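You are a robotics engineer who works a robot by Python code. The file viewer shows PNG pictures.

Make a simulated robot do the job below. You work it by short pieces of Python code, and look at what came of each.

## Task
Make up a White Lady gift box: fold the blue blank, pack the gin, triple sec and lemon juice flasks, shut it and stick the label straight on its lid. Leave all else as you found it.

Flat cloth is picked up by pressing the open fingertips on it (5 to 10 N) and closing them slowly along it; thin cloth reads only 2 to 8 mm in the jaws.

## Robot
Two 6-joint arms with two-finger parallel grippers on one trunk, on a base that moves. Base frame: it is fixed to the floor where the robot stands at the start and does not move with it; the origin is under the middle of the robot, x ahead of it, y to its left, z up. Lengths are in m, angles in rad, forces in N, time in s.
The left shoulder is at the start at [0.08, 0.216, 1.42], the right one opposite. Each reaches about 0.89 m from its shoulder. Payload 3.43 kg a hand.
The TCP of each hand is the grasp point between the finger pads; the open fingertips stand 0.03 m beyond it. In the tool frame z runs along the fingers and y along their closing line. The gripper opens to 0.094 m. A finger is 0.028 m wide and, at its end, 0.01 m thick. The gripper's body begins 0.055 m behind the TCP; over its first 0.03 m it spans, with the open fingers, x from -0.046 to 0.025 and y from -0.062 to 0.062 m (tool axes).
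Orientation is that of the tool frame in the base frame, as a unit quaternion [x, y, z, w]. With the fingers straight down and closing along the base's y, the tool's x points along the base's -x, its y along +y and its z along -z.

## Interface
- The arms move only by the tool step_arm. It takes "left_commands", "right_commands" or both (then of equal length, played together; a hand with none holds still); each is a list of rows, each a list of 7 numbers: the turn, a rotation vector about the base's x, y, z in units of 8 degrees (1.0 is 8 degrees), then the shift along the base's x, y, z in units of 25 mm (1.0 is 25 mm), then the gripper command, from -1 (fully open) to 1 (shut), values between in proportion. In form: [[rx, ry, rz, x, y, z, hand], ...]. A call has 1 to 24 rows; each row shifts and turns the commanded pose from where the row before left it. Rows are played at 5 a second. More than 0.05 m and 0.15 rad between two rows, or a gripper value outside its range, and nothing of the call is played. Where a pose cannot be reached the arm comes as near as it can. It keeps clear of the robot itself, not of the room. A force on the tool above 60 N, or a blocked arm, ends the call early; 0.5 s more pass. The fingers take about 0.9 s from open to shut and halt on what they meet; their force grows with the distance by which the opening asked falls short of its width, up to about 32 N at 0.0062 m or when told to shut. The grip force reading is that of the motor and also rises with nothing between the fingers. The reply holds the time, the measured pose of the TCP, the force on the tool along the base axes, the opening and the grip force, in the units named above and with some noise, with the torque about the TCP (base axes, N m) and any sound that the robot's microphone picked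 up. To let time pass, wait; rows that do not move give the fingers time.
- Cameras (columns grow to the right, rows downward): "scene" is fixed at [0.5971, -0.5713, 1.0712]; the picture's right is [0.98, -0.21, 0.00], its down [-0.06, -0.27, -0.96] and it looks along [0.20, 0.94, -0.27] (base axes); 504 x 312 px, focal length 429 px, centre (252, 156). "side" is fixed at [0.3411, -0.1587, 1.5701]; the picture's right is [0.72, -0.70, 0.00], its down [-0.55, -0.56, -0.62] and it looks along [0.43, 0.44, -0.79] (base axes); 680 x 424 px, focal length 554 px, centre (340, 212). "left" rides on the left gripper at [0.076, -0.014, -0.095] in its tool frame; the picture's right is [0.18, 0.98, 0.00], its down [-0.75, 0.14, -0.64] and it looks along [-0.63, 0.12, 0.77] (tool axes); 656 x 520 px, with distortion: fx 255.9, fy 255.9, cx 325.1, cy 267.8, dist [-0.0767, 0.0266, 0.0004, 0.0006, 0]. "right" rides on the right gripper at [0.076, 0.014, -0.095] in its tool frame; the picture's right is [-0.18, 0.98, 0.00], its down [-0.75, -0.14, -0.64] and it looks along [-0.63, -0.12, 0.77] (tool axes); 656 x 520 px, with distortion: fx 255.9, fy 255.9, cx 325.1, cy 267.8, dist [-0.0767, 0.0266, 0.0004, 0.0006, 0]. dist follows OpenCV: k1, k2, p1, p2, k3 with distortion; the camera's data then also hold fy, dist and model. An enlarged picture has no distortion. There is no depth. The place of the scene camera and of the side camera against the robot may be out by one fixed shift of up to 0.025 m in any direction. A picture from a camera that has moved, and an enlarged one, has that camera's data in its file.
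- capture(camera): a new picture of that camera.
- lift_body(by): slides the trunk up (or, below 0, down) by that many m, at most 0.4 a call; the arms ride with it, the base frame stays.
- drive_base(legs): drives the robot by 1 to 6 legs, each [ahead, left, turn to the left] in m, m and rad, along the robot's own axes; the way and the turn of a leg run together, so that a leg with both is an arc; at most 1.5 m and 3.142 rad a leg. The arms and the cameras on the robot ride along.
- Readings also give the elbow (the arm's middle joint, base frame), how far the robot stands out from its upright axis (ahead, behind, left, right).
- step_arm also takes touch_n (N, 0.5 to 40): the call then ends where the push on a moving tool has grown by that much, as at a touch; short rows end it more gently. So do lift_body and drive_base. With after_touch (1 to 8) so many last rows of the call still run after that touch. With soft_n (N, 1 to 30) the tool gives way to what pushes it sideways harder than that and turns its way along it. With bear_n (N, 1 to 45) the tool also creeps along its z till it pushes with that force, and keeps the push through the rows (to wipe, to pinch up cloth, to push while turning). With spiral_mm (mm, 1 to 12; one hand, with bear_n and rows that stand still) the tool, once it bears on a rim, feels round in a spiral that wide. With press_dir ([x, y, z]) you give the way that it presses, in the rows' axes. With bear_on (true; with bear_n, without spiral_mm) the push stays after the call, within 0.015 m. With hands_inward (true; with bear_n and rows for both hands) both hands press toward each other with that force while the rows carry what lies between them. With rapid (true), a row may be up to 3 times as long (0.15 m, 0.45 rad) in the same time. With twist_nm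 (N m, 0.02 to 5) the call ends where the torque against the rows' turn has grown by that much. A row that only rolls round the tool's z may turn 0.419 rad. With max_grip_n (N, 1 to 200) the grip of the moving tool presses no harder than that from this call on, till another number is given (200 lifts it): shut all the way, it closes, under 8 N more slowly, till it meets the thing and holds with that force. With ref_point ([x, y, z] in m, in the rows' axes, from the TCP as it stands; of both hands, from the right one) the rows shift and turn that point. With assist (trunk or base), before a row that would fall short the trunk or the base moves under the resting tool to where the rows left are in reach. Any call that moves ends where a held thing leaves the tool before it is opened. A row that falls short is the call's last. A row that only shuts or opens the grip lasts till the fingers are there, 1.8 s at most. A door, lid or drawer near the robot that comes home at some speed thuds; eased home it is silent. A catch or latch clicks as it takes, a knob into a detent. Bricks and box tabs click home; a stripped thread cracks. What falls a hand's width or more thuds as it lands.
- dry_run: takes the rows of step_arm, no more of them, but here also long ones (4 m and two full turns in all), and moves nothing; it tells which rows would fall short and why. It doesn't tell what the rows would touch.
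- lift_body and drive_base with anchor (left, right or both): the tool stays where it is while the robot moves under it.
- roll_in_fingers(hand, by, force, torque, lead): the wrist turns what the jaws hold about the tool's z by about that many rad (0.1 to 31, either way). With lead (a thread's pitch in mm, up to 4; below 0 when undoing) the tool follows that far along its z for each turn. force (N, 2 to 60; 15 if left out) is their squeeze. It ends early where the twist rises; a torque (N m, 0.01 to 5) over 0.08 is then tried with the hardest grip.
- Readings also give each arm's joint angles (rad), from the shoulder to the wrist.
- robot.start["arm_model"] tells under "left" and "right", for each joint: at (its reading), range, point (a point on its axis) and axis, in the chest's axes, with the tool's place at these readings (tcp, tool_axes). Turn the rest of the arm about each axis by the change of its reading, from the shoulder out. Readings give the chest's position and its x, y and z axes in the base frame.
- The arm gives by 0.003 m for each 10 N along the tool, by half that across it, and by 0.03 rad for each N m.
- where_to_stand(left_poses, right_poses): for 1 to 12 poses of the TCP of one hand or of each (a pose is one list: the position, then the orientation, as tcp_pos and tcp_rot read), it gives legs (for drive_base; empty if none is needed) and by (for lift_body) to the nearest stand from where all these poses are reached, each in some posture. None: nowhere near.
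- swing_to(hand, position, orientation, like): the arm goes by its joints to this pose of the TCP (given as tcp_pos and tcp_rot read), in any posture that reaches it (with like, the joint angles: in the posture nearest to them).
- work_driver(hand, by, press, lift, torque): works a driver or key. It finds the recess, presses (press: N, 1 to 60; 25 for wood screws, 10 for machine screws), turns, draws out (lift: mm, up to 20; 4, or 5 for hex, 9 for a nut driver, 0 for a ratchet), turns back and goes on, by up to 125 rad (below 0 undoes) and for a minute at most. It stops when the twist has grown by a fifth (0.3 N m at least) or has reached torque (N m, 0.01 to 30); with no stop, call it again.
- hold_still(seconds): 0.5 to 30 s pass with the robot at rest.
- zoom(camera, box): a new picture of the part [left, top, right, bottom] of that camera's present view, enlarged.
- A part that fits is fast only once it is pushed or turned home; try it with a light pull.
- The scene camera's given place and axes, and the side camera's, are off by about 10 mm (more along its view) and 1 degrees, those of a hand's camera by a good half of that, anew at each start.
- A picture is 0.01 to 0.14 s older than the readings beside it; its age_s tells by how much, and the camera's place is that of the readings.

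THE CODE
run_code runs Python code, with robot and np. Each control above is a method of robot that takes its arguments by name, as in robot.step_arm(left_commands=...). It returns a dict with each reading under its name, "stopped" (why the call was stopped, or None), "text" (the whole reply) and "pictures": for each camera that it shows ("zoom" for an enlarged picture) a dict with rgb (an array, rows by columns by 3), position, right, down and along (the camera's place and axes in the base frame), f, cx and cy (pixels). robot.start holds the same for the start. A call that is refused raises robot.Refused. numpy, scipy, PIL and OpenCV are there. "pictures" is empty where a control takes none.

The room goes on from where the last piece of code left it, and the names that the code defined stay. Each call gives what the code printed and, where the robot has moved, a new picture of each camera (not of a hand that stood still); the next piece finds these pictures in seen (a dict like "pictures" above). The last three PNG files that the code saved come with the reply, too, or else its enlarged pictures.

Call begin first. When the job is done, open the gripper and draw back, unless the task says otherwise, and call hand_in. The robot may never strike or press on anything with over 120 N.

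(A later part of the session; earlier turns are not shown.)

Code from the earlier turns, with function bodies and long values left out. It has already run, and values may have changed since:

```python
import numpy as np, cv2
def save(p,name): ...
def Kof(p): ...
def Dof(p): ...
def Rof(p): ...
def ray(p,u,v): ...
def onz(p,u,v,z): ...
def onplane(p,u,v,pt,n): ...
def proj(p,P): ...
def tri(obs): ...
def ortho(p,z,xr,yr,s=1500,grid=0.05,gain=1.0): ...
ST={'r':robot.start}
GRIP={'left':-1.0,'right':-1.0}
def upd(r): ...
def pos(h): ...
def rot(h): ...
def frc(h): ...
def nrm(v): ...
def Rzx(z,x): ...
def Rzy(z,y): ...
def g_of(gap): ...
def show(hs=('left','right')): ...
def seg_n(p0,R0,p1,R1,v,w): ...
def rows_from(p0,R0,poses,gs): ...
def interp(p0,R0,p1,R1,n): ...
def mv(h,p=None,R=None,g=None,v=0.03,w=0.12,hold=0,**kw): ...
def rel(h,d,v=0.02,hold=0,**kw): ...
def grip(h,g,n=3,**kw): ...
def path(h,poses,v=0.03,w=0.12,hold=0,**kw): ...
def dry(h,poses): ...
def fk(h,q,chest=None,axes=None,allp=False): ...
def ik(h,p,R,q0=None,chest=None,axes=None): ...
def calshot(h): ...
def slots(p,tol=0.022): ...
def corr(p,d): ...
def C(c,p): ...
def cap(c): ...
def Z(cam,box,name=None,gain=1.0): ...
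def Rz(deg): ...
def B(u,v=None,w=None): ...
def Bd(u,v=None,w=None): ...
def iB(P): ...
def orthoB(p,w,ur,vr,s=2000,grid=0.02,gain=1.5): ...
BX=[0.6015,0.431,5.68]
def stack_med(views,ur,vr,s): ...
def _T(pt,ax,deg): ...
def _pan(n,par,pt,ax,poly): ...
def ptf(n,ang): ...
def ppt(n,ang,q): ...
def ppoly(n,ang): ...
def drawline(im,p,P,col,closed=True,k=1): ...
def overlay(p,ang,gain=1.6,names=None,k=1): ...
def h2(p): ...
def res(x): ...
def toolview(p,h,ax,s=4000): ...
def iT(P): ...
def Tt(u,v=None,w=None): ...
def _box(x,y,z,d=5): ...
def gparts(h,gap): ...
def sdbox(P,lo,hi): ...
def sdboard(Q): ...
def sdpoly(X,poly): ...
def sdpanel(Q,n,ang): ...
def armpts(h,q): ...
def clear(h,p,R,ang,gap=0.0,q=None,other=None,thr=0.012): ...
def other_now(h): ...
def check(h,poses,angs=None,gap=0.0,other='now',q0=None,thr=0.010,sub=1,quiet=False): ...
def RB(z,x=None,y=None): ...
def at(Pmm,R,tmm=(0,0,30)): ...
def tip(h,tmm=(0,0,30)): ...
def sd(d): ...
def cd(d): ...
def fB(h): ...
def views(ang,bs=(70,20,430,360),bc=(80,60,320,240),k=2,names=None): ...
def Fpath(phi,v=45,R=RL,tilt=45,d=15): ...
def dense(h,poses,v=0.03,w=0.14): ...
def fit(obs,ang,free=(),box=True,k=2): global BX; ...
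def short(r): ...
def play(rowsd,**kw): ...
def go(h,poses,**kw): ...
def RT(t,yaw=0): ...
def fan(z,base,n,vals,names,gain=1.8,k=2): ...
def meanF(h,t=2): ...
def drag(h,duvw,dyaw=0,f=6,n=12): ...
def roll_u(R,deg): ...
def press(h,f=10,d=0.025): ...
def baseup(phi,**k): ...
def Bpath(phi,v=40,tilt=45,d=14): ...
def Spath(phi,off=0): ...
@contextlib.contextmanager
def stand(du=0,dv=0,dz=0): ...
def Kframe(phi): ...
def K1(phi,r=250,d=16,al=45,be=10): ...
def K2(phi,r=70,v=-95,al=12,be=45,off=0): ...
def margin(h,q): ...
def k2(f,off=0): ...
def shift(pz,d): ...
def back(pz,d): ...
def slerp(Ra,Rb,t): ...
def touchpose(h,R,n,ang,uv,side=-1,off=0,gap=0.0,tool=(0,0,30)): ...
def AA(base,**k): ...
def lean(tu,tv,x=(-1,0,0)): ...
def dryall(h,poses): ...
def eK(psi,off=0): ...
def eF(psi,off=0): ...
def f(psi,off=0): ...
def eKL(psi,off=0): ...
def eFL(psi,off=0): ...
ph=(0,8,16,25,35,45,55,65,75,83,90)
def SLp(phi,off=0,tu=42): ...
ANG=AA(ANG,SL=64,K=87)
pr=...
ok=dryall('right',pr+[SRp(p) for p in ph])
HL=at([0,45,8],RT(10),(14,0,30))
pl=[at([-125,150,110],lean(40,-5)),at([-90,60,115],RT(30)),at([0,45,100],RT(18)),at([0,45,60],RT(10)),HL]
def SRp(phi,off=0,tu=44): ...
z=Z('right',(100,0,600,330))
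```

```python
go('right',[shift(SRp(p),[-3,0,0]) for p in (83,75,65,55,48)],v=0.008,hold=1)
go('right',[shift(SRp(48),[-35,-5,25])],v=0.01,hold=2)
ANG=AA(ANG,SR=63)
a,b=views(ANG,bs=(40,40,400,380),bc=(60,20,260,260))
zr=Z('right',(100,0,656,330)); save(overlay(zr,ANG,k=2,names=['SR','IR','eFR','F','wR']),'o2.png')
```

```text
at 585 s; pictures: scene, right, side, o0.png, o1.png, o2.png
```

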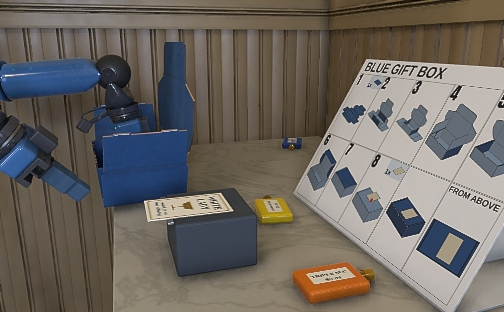

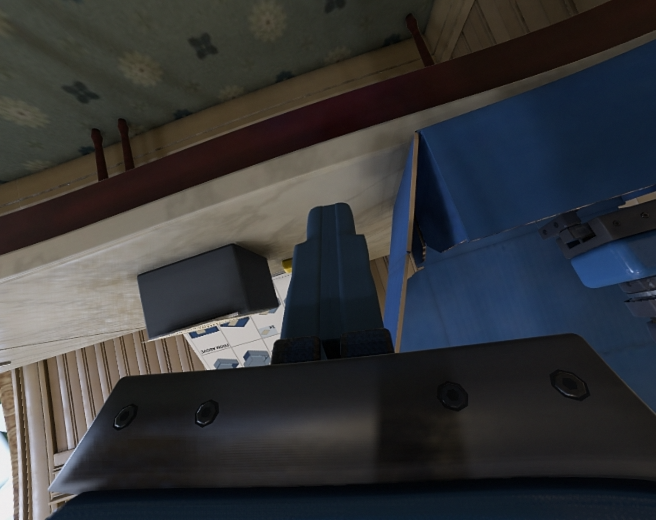

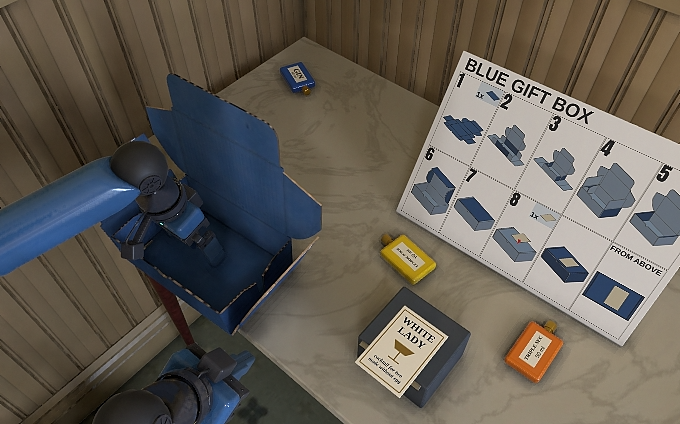

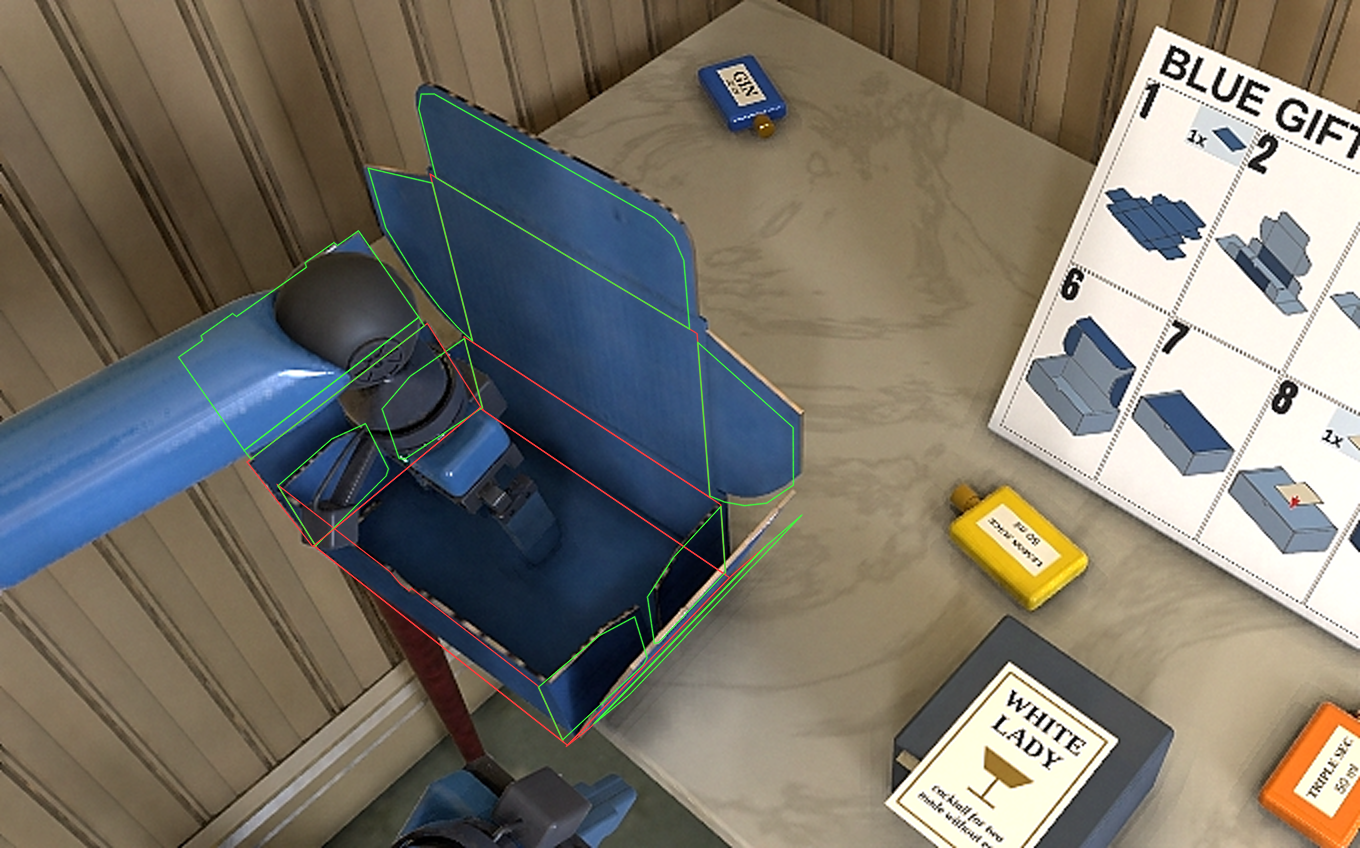

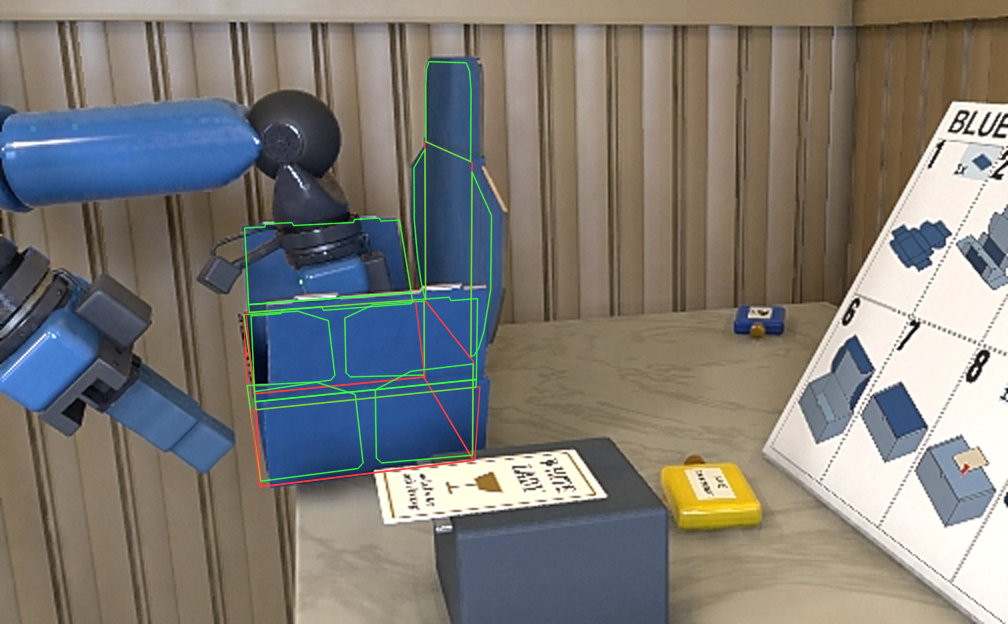

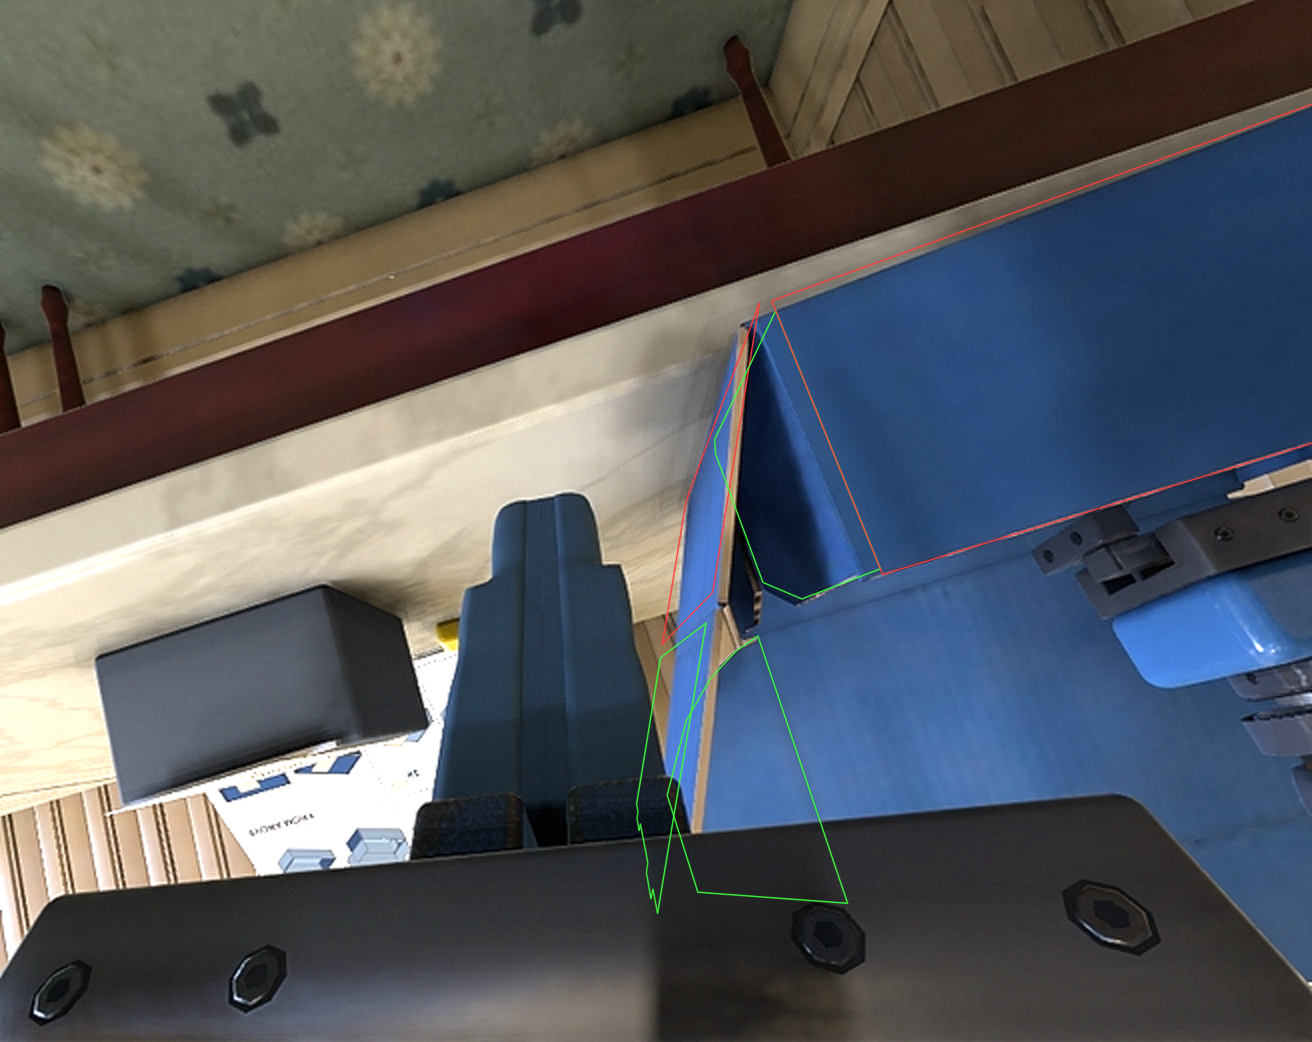

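```python
obs=[(a,'IL',(72,281),(358,233)),(a,'wR',(272,-178),(803,413)),(a,'wL',(272,178),(366,167)),(a,'lid',(302,-109.5),(705,320)),(a,'IR',(72,-281),(793,490)),(a,'F',(-154,-118.5),(545,679)),
(b,'wR',(272,-178),(506,209)),(b,'lid',(302,-109.5),(484,155)),(b,'IR',(72,-281,-3),(487,289)),(b,'IR',(-72,-281,-3),(267,306)),(b,'SR',(78,-199,-3),(489,377)),(b,'SR',(78,-122,-3),(486,449)),
(zr,'base',(-77,-122),(750,326)),(zr,'SR',(-78,-199),(727,604)),(zr,'F',(-154,-118.5,-3),(884,574))]
ANG=fit(obs,ANG,free=['F','K','lid','SR','SL'])
zl=cap('left')
save(overlay(a,ANG,k=2),'o0.png'); save(orthoB(zl,0,(-0.09,0.09),(-0.14,0.14),s=4500,grid=0.01,gain=2.2),'o1.png')
```

```text
BX [0.542 0.379 9.934] in table [-64.4 -45.9   0. ] {'F': 85.2, 'K': 88.7, 'lid': -3.6, 'SR': 67.0, 'SL': 65.6} res [2.3 1.7 1.5 0.8 1.4 0.8 2.5 3.1 0.4 0.5 2.2 5.2 0.4 1.8 3.5]
at 585 s; pictures: o0.png, o1.png
```

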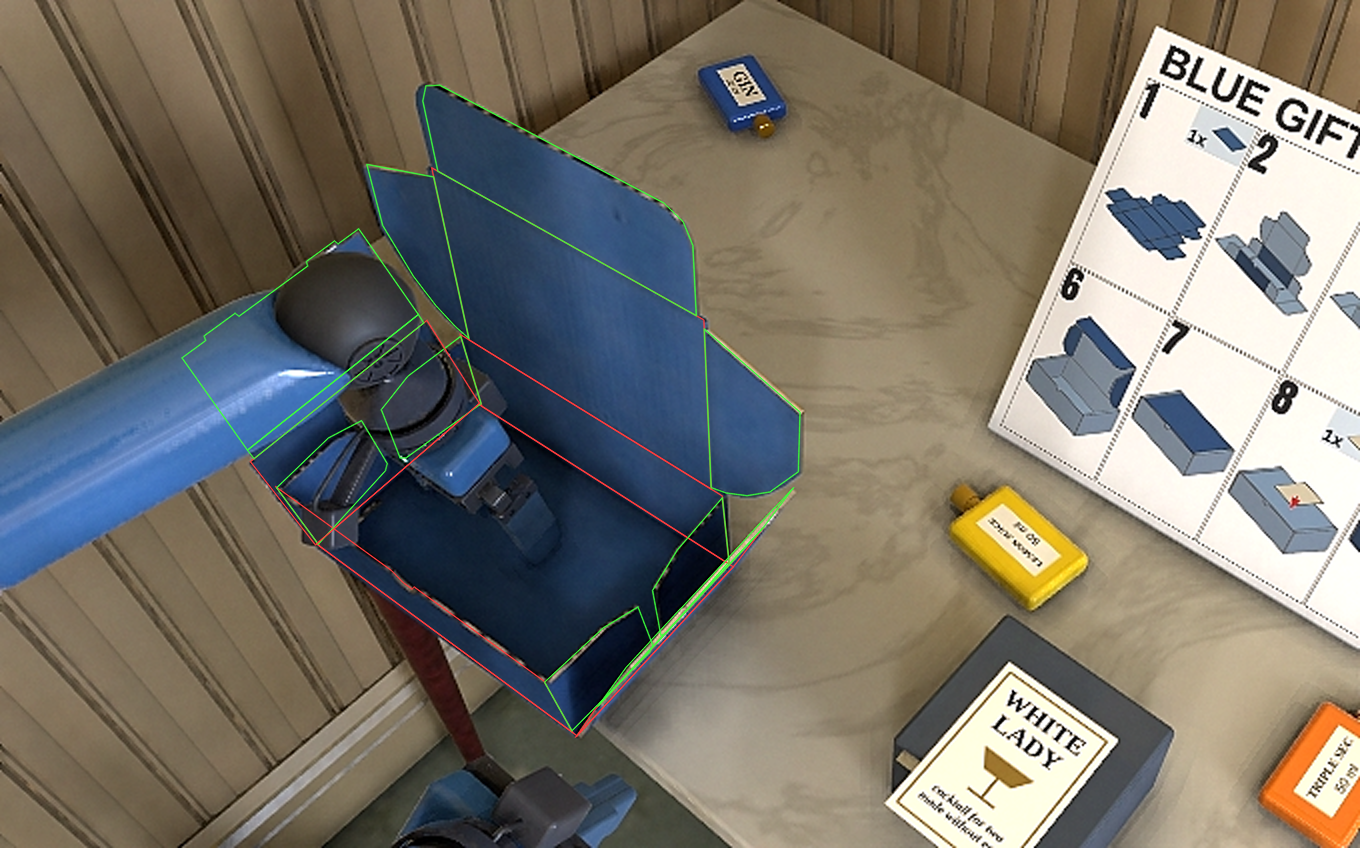

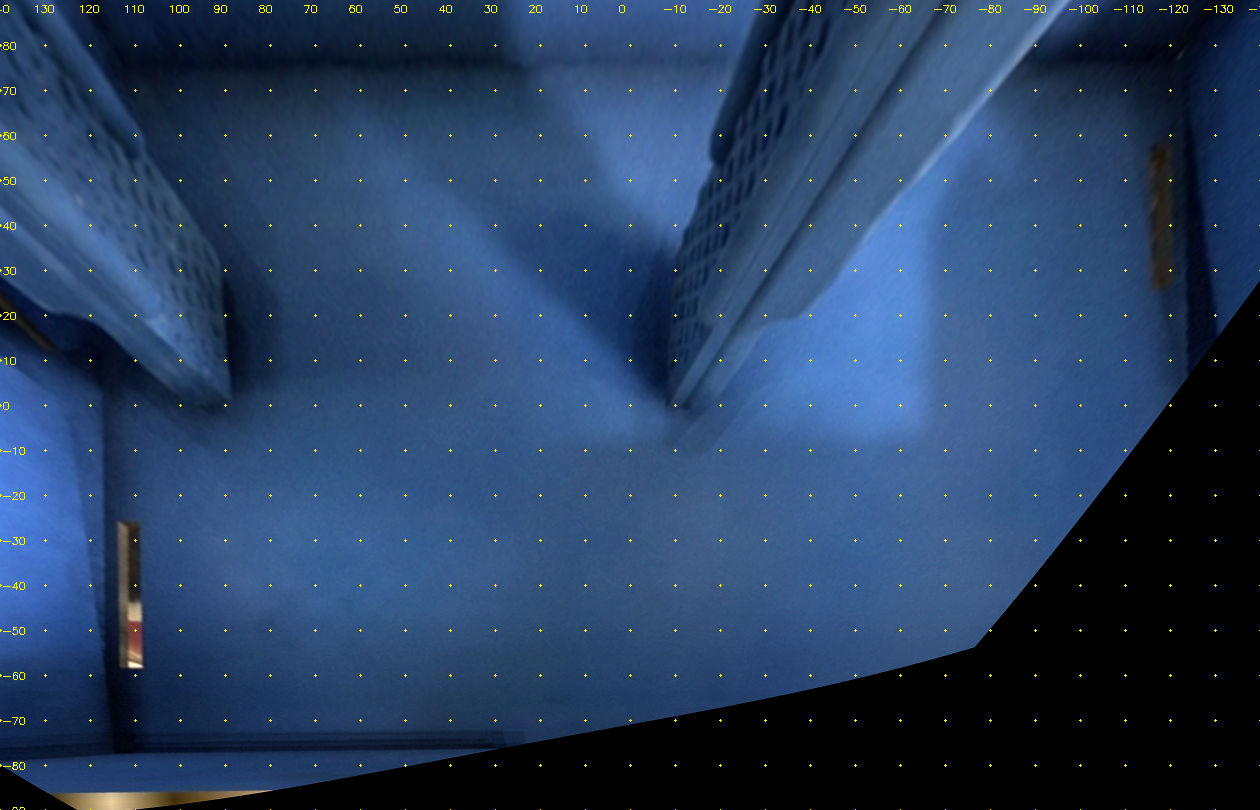

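```python
def nudge(du,dv,dth=0):
    c=B(du/1000,dv/1000,0); BX[0],BX[1],BX[2]=c[0],c[1],BX[2]+dth
nudge(0,-3.2,0.2)
ANG=AA(ANG,F=86,K=87,lid=-1,SR=67,SL=65)
GAP=0.062
def roll(side,S_,be,tu=25,off=0,u=2):
    s=1 if side=='L' else -1; h='left' if side=='L' else 'right'
    A=AA(ANG,**{'S'+side:S_,'T'+side:be/2,'I'+side:be/2})
    return touchpose(h,RT(tu),'I'+side,A,(u,s*263),off=off,gap=GAP,tool=(0,-s*36,30)),A
seq=[(67,0,32,12),(67,0,32,0),(76,10,32,0),(85,20,30,0),(90,30,28,0),(90,45,26,0),(90,60,24,0),(90,75,22,0),(90,88,20,0)]
PP=[roll('R',*s_) for s_ in seq]
ent=[at([-110,-235,90],RT(35)),at([-50,-255,130],RT(33))]
ps=ent+[p for p,A in PP]+[at([3,-95,w],RT(18)) for w in (80,50,18)]
As=[ANG]*2+[A for p,A in PP]+[AA(ANG,SR=90,TR=t,IR=t) for t in (50,62,72)]
check('right',ps,As,gap=GAP,thr=0.02); dryall('right',ps)
```

```text
0 B [-127. -235.  115.] err 0.000 [ 0.02 -0.68  2.34 -0.09 -1.06  0.16] {}
1 B [ -66. -255.  155.] err 0.000 [ 0.18 -0.45  2.37  0.01 -1.35 -0.02] {}
2 B [ -14. -244.  142.] err 0.000 [ 0.13 -0.29  2.22 -0.02 -1.38  0.03] {'fing:IR': 11}
3 B [ -14. -233.  147.] err 0.000 [ 0.08 -0.28  2.23 -0.04 -1.4   0.07] {'fing:IR': 0}
4 B [ -14. -195.  163.] err 0.000 [-0.07 -0.25  2.26 -0.12 -1.47  0.21] {'fing:IR': 0}
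5 B [ -13. -159.  167.] err 0.000 [-0.2  -0.19  2.24 -0.18 -1.55  0.32] {'fing:IR': 0}
6 B [ -12. -137.  165.] err 0.000 [-0.26 -0.15  2.2  -0.19 -1.6   0.37] {'fing:IR': 0}
7 B [ -11. -123.  159.] err 0.000 [-0.29 -0.12  2.16 -0.19 -1.63  0.4 ] {'fing:IR': 0}
8 B [ -10. -111.  148.] err 0.000 [-0.32 -0.09  2.11 -0.19 -1.64  0.43] {'fing:IR': 0}
9 B [  -9. -101.  134.] err 0.000 [-0.34 -0.07  2.05 -0.18 -1.64  0.45] {'fing:IR': 0}
10 B [ -8. -97. 121.] err 0.000 [-0.34 -0.05  2.   -0.16 -1.64  0.46] {'fing:SR': 11, 'fing:TR': 8, 'fing:IR': 0}
11 B [ -6. -95. 109.] err 0.000 [-0.33 -0.04  1.95 -0.15 -1.63  0.46] {'fing:eFR': 10, 'fing:eKR': 16, 'fing:SR': 1, 'fing:TR': 2, 'fing:IR': 0}
12 B [ -6. -95.  79.] err 0.000 [-0.33 -0.05  1.87 -0.15 -1.54  0.47] {'fing:eFR': -1, 'fing:eKR': 2, 'fing:SR': 1, 'fing:TR': 3, 'fing:IR': -1}
13 B [ -6. -95.  47.] err 0.000 [-0.33 -0.06  1.78 -0.15 -1.44  0.49] {'fing:table': 17, 'fing:base': 14, 'fing:eFR': -1, 'fing:eKR': 2, 'fing:SR': 1, 'fing:TR': 3, 'fing:IR': 5, 'body:eFR': 16, 'body:SR': 14, 'body:TR': 9, 'body:IR': 10}
every row is in reach
at 585 s; pictures: scene, side
```

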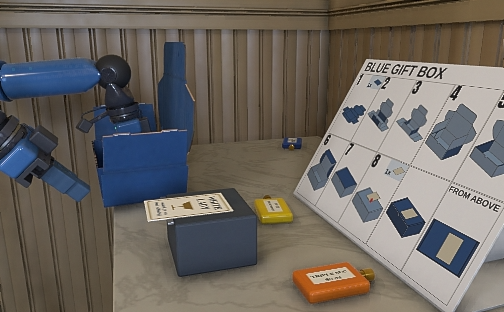

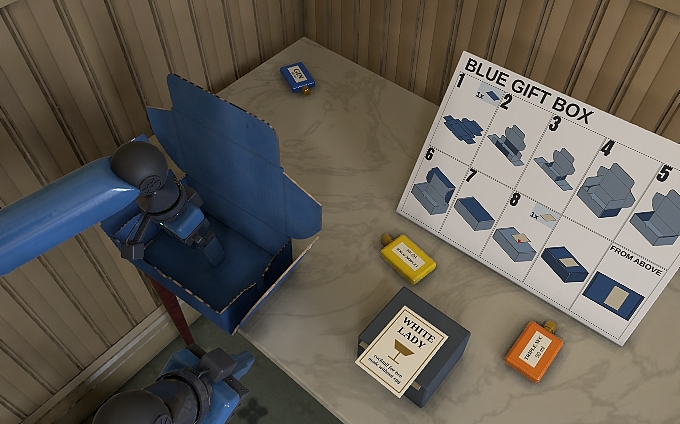

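```python
GRIP['right']=g_of(GAP)
go('right',ent+[PP[0][0]],v=0.02,hold=2); print(ST['r']['right_finger_gap'])
for i in (2,4,6,8):
    go('right',[PP[i-1][0],PP[i][0]],v=0.006,hold=2); print(seq[i],fB('right').round(1),fB('left').round(1))
A=PP[-1][1]
a,b=views(A,bs=(100,120,360,360),bc=(70,80,220,230))
zr=Z('right',(60,0,600,330)); save(overlay(zr,A,k=2,names=['SR','IR','TR','eFR','F','K']),'o2.png')
```

```text
0.0621
(76, 10, 32, 0) [ 0.7 -0.1  0.3] [ 1.2  1.  25.4]
(90, 30, 28, 0) [-0.3 -1.5 -0.9] [ 2.   0.5 24.2]
(90, 60, 24, 0) [ 0.4 -2.3  0.4] [ 0.9  1.2 26. ]
(90, 88, 20, 0) [ 0.4 -0.5  1.4] [ 0.9 -0.3 26.2]
at 596 s; pictures: scene, right, side, o0.png, o1.png, o2.png
```

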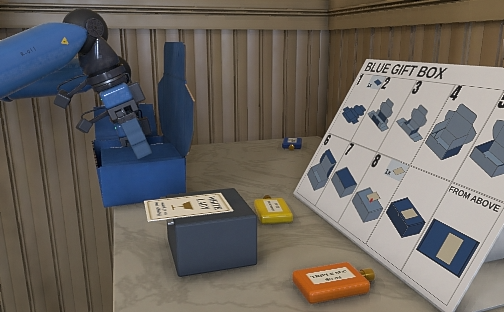

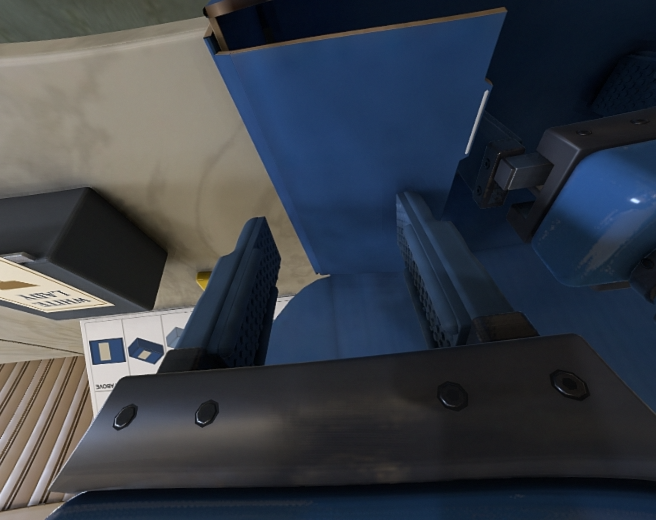

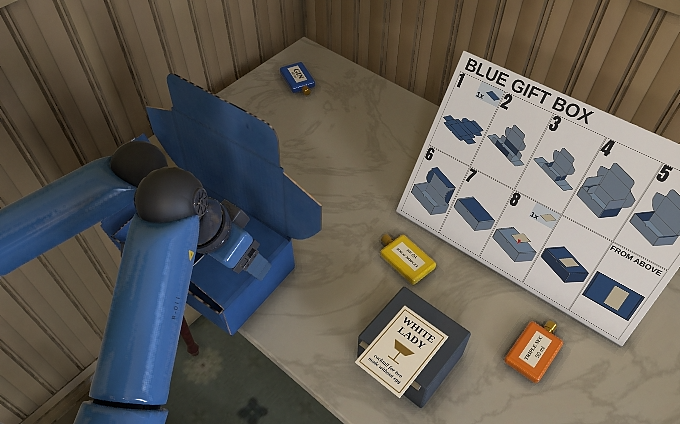

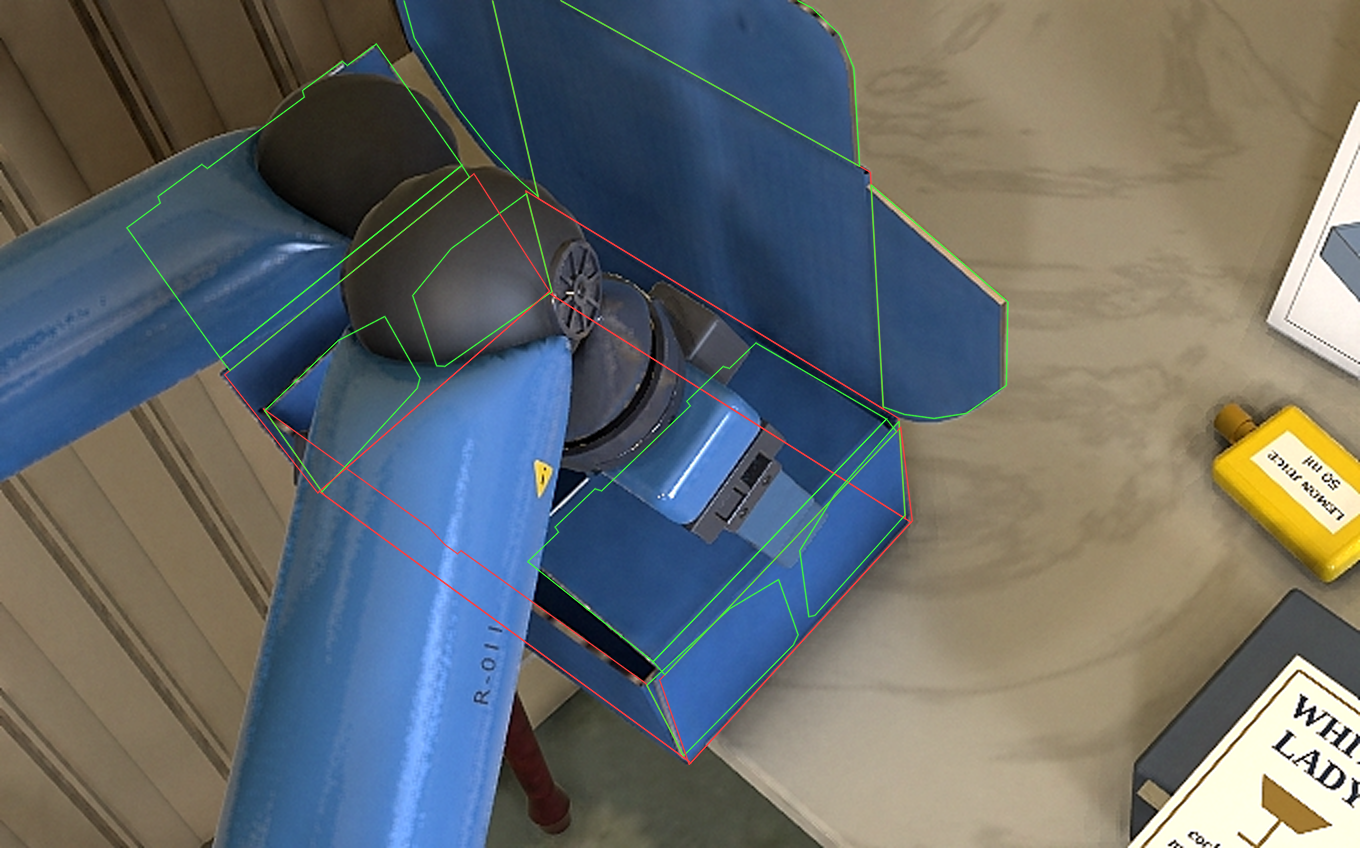

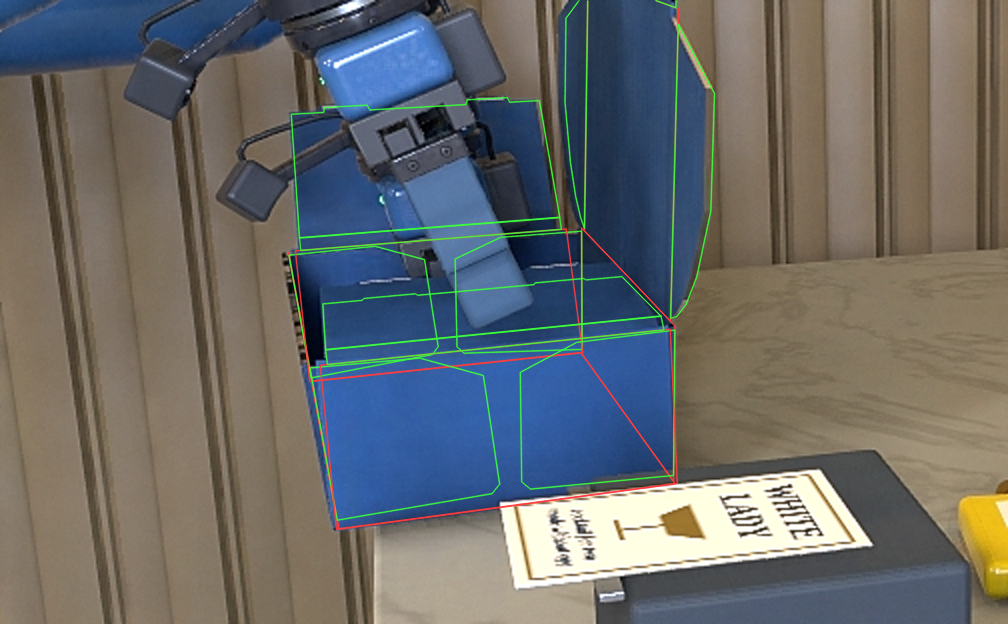

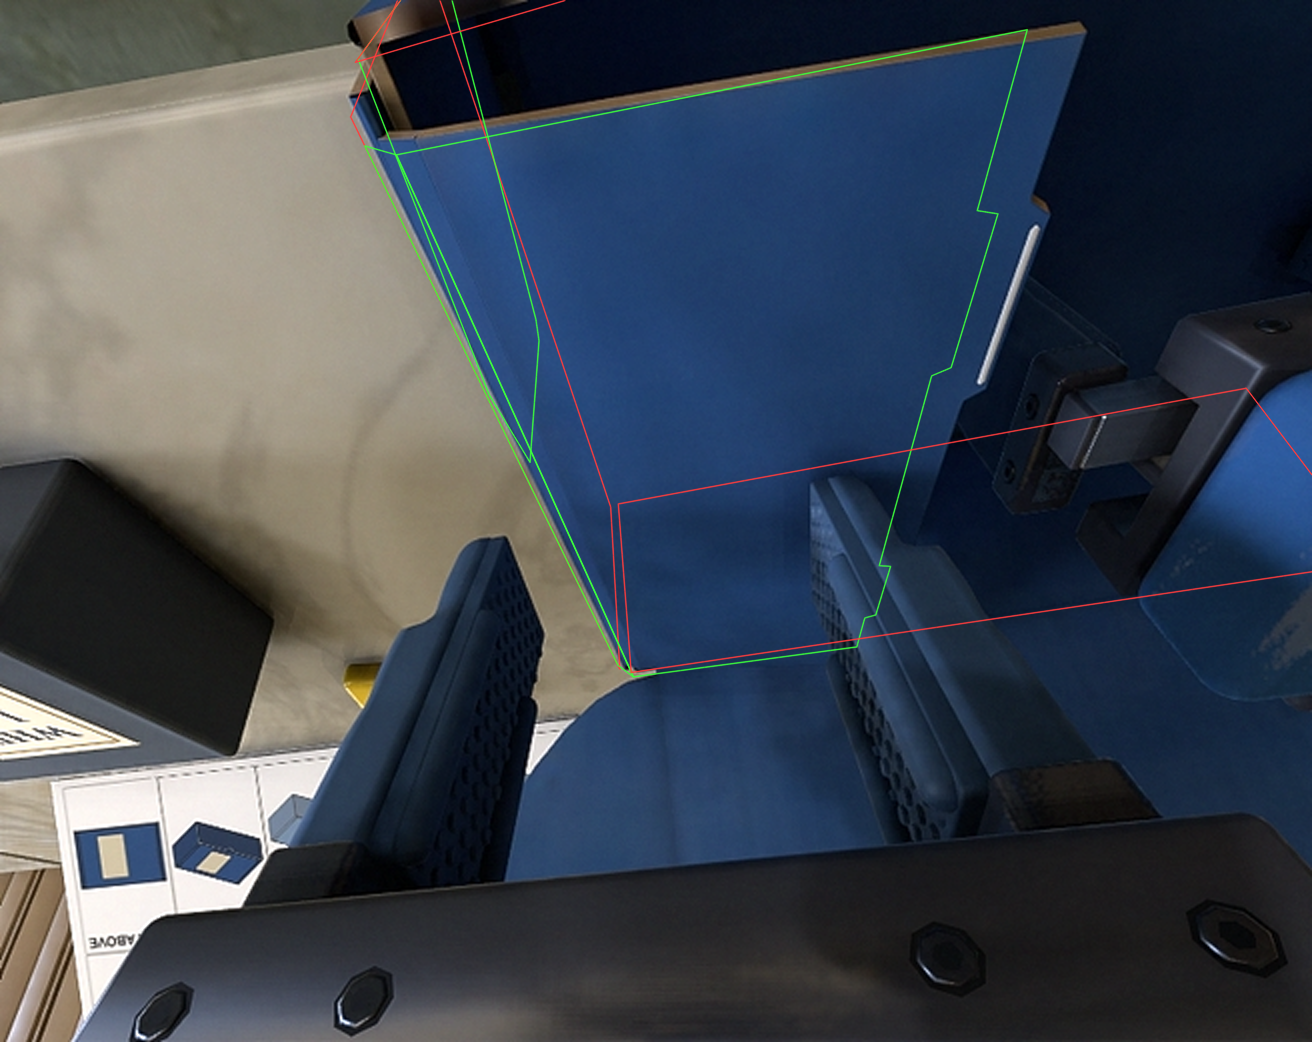

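```python
for w in (78,64,50,36,24,17):
    r=path('right',[at([3,-97,w],RT(17))],v=0.004,hold=1,touch_n=8); print(w,tip('right').round(1),fB('right').round(1),fB('left').round(1),[l for l in r['text'].split('\n') if 'sound' in l or 'hear' in l or 'click' in l])
    if short(r): break
A=AA(ANG,SR=90,TR=88,IR=50)
a,b=views(A,bs=(100,120,360,360),bc=(70,80,220,230))
zr=Z('right',(60,0,600,330)); save(overlay(zr,A,k=2,names=['SR','IR','TR','base'],gain=2.2),'o2.png')
```

```text
78 [  4.2 -94.6  79. ] [-0.7 -0.1  1.3] [ 2.3  0.2 25.9] []
64 [  3.3 -98.   62.8] [ 2.1 -0.4  2.1] [ 1.4  0.6 25.7] []
50 [  2.2 -96.1  50.1] [-0.3 -0.1  1.9] [ 1.2 -0.  25.1] []
36 [  4.4 -96.9  38. ] [ 0.  -0.3  2. ] [ 0.9 -0.6 25.1] []
24 [  2.5 -96.2  22. ] [-0.2  0.7  1.7] [ 1.1  0.  25.5] []
17 [  3.4 -96.8  16.8] [0.3 2.3 0.9] [ 1.2 -0.1 25.4] []
at 603 s; pictures: scene, right, side, o0.png, o1.png, o2.png
```

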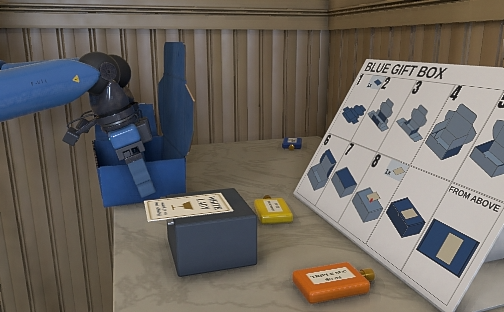

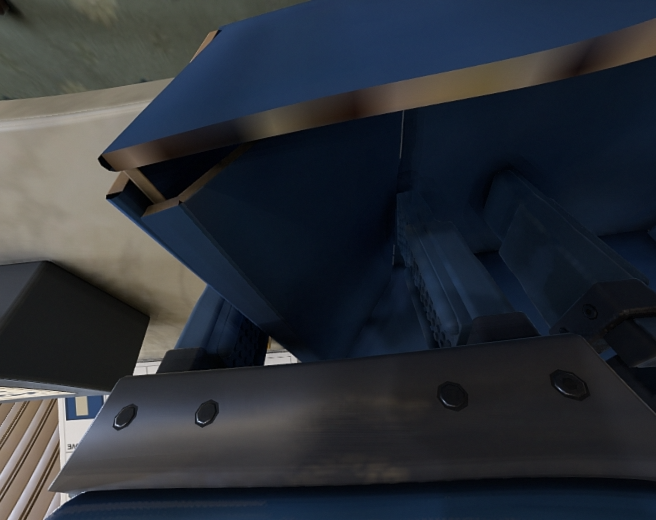

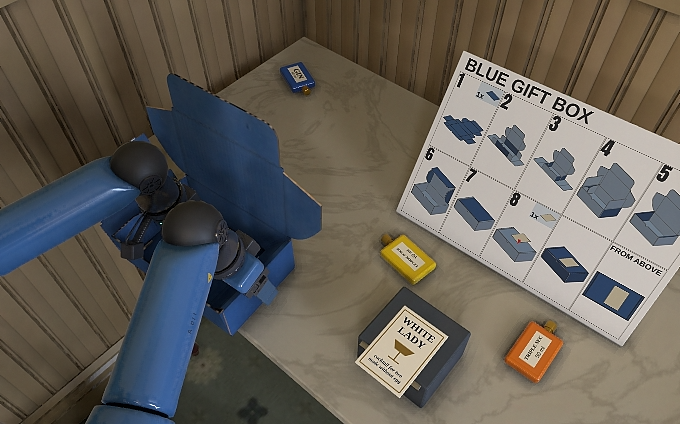

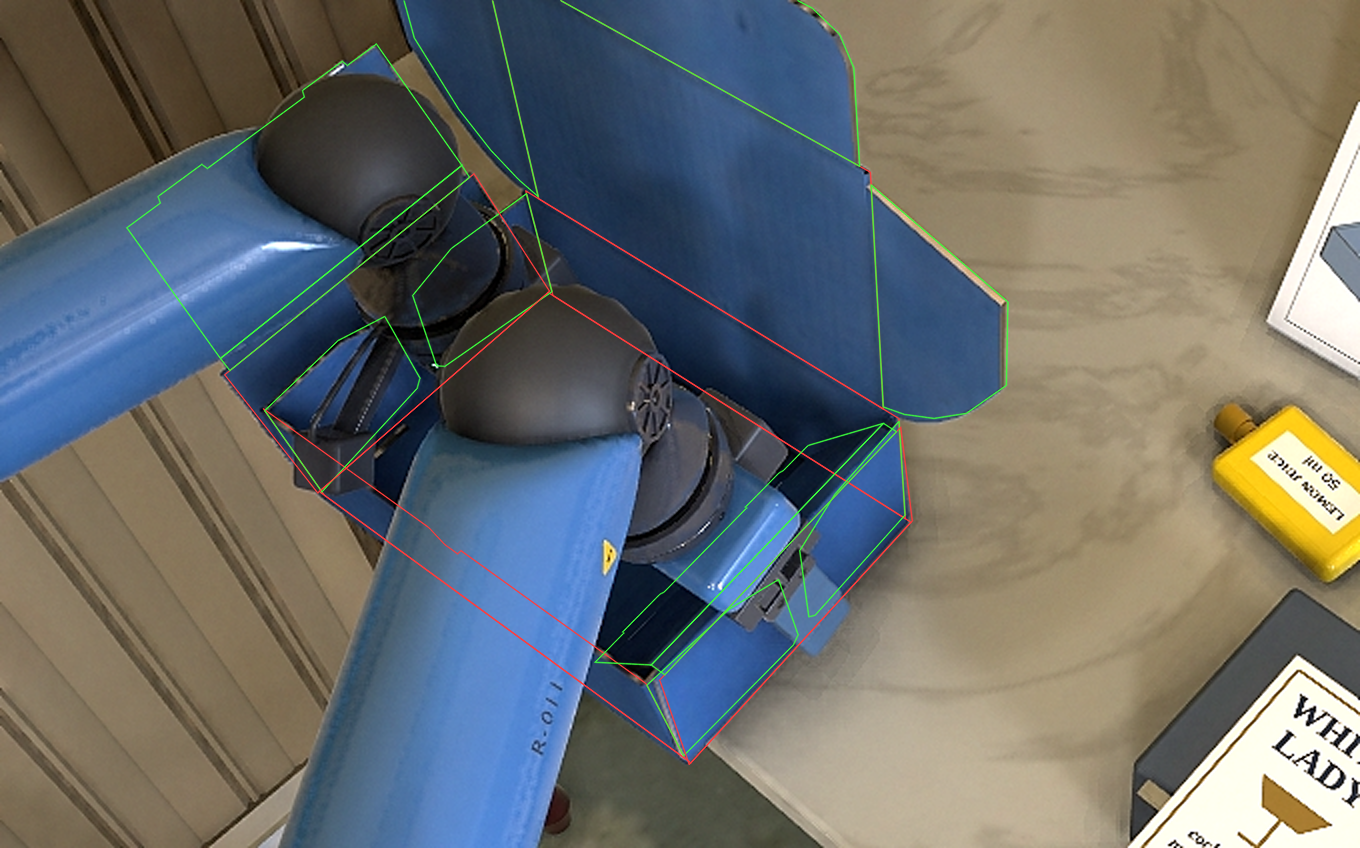

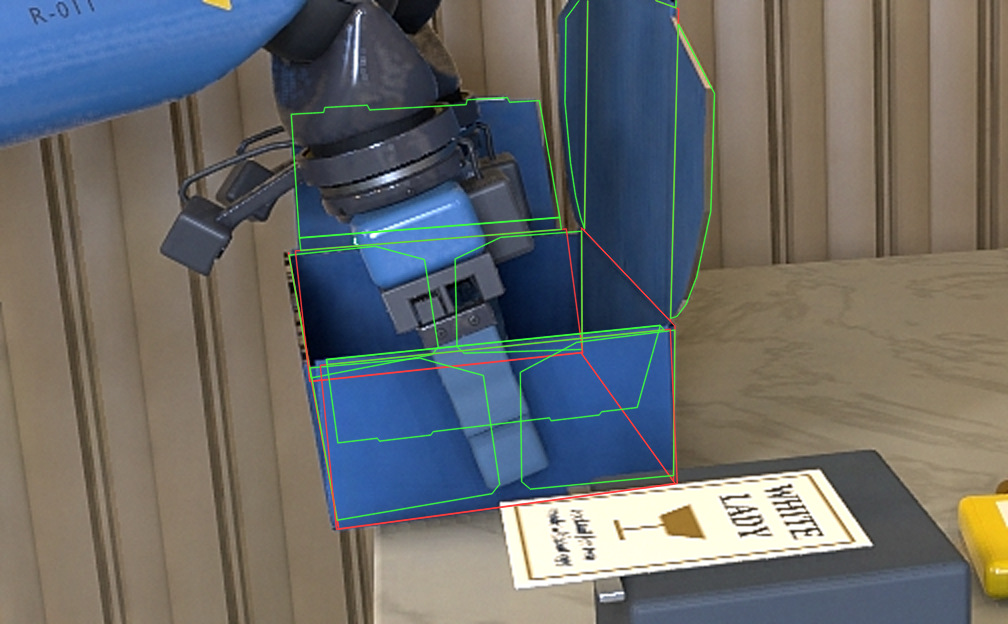

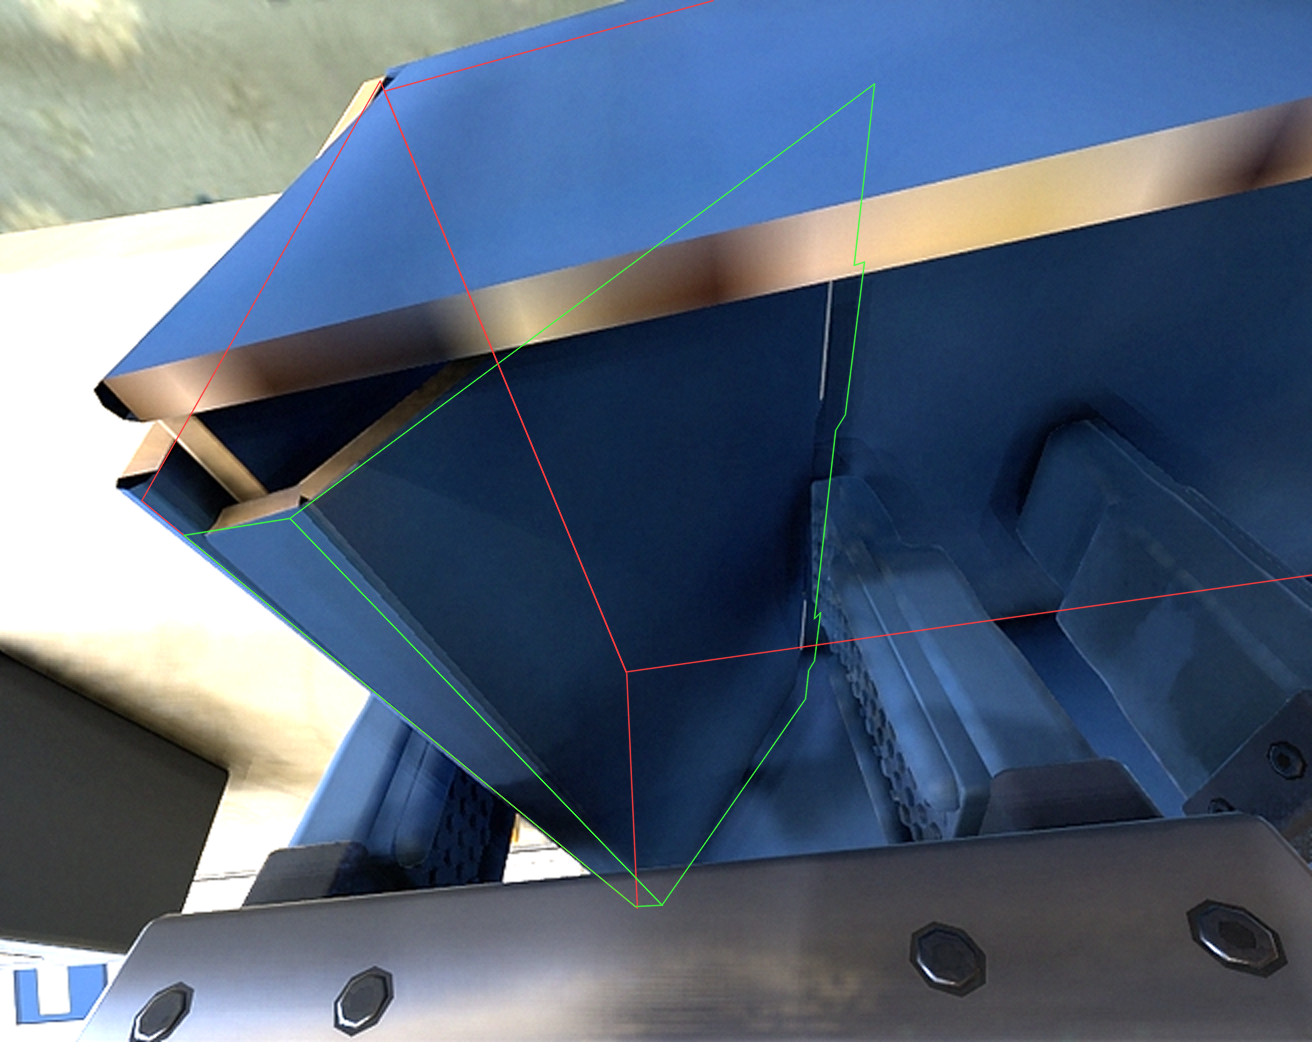

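```python
def snd(r): return [l for l in r['text'].split('\n') if any(k in l.lower() for k in ('sound','hear','click','thud','crack','tear','tore'))]
def squeeze(h,s,gaps,vo=126,w=16,u=3,tu=17,**kw):
    for g in gaps:
        GRIP[h]=g_of(g/1000)
        r=path(h,[at([u,s*(vo-g/2),w],RT(tu))],v=0.003,hold=4,**kw)
        print(g,'gap',r[h+'_finger_gap'],'gf',r[h+'_finger_force'],tip(h).round(1),fB(h).round(1),snd(r))
        if short(r): break
squeeze('right',-1,(54,46,38,30,24,19))
zr=Z('right',(60,0,600,330)); save(overlay(zr,AA(ANG,SR=90,TR=90,IR=84),k=2,names=['IR'],gain=2.2),'o2.png')
zl=Z('left',(0,100,330,330),'o1.png',2.2)
```

```text
54 gap 0.0545 gf 1.5 [   2.8 -100.9   15.1] [-0.7  2.9 -2.1] []
46 gap 0.046 gf 0.9 [   3.2 -102.3   16.6] [-0.4  0.8  1.1] []
38 gap 0.0382 gf 1.1 [   2.9 -107.7   16.1] [ 0.7  1.6 -0.2] []
STOP: stopped in row 6 (right hand): the held thing left the tool; the commanded pose is now the measured one
30 gap 0.0301 gf 1.0 [   2.1 -109.6   16.9] [0.1 0.9 0.8] []
at 609 s; pictures: scene, right, side, o2.png, o1.png
```

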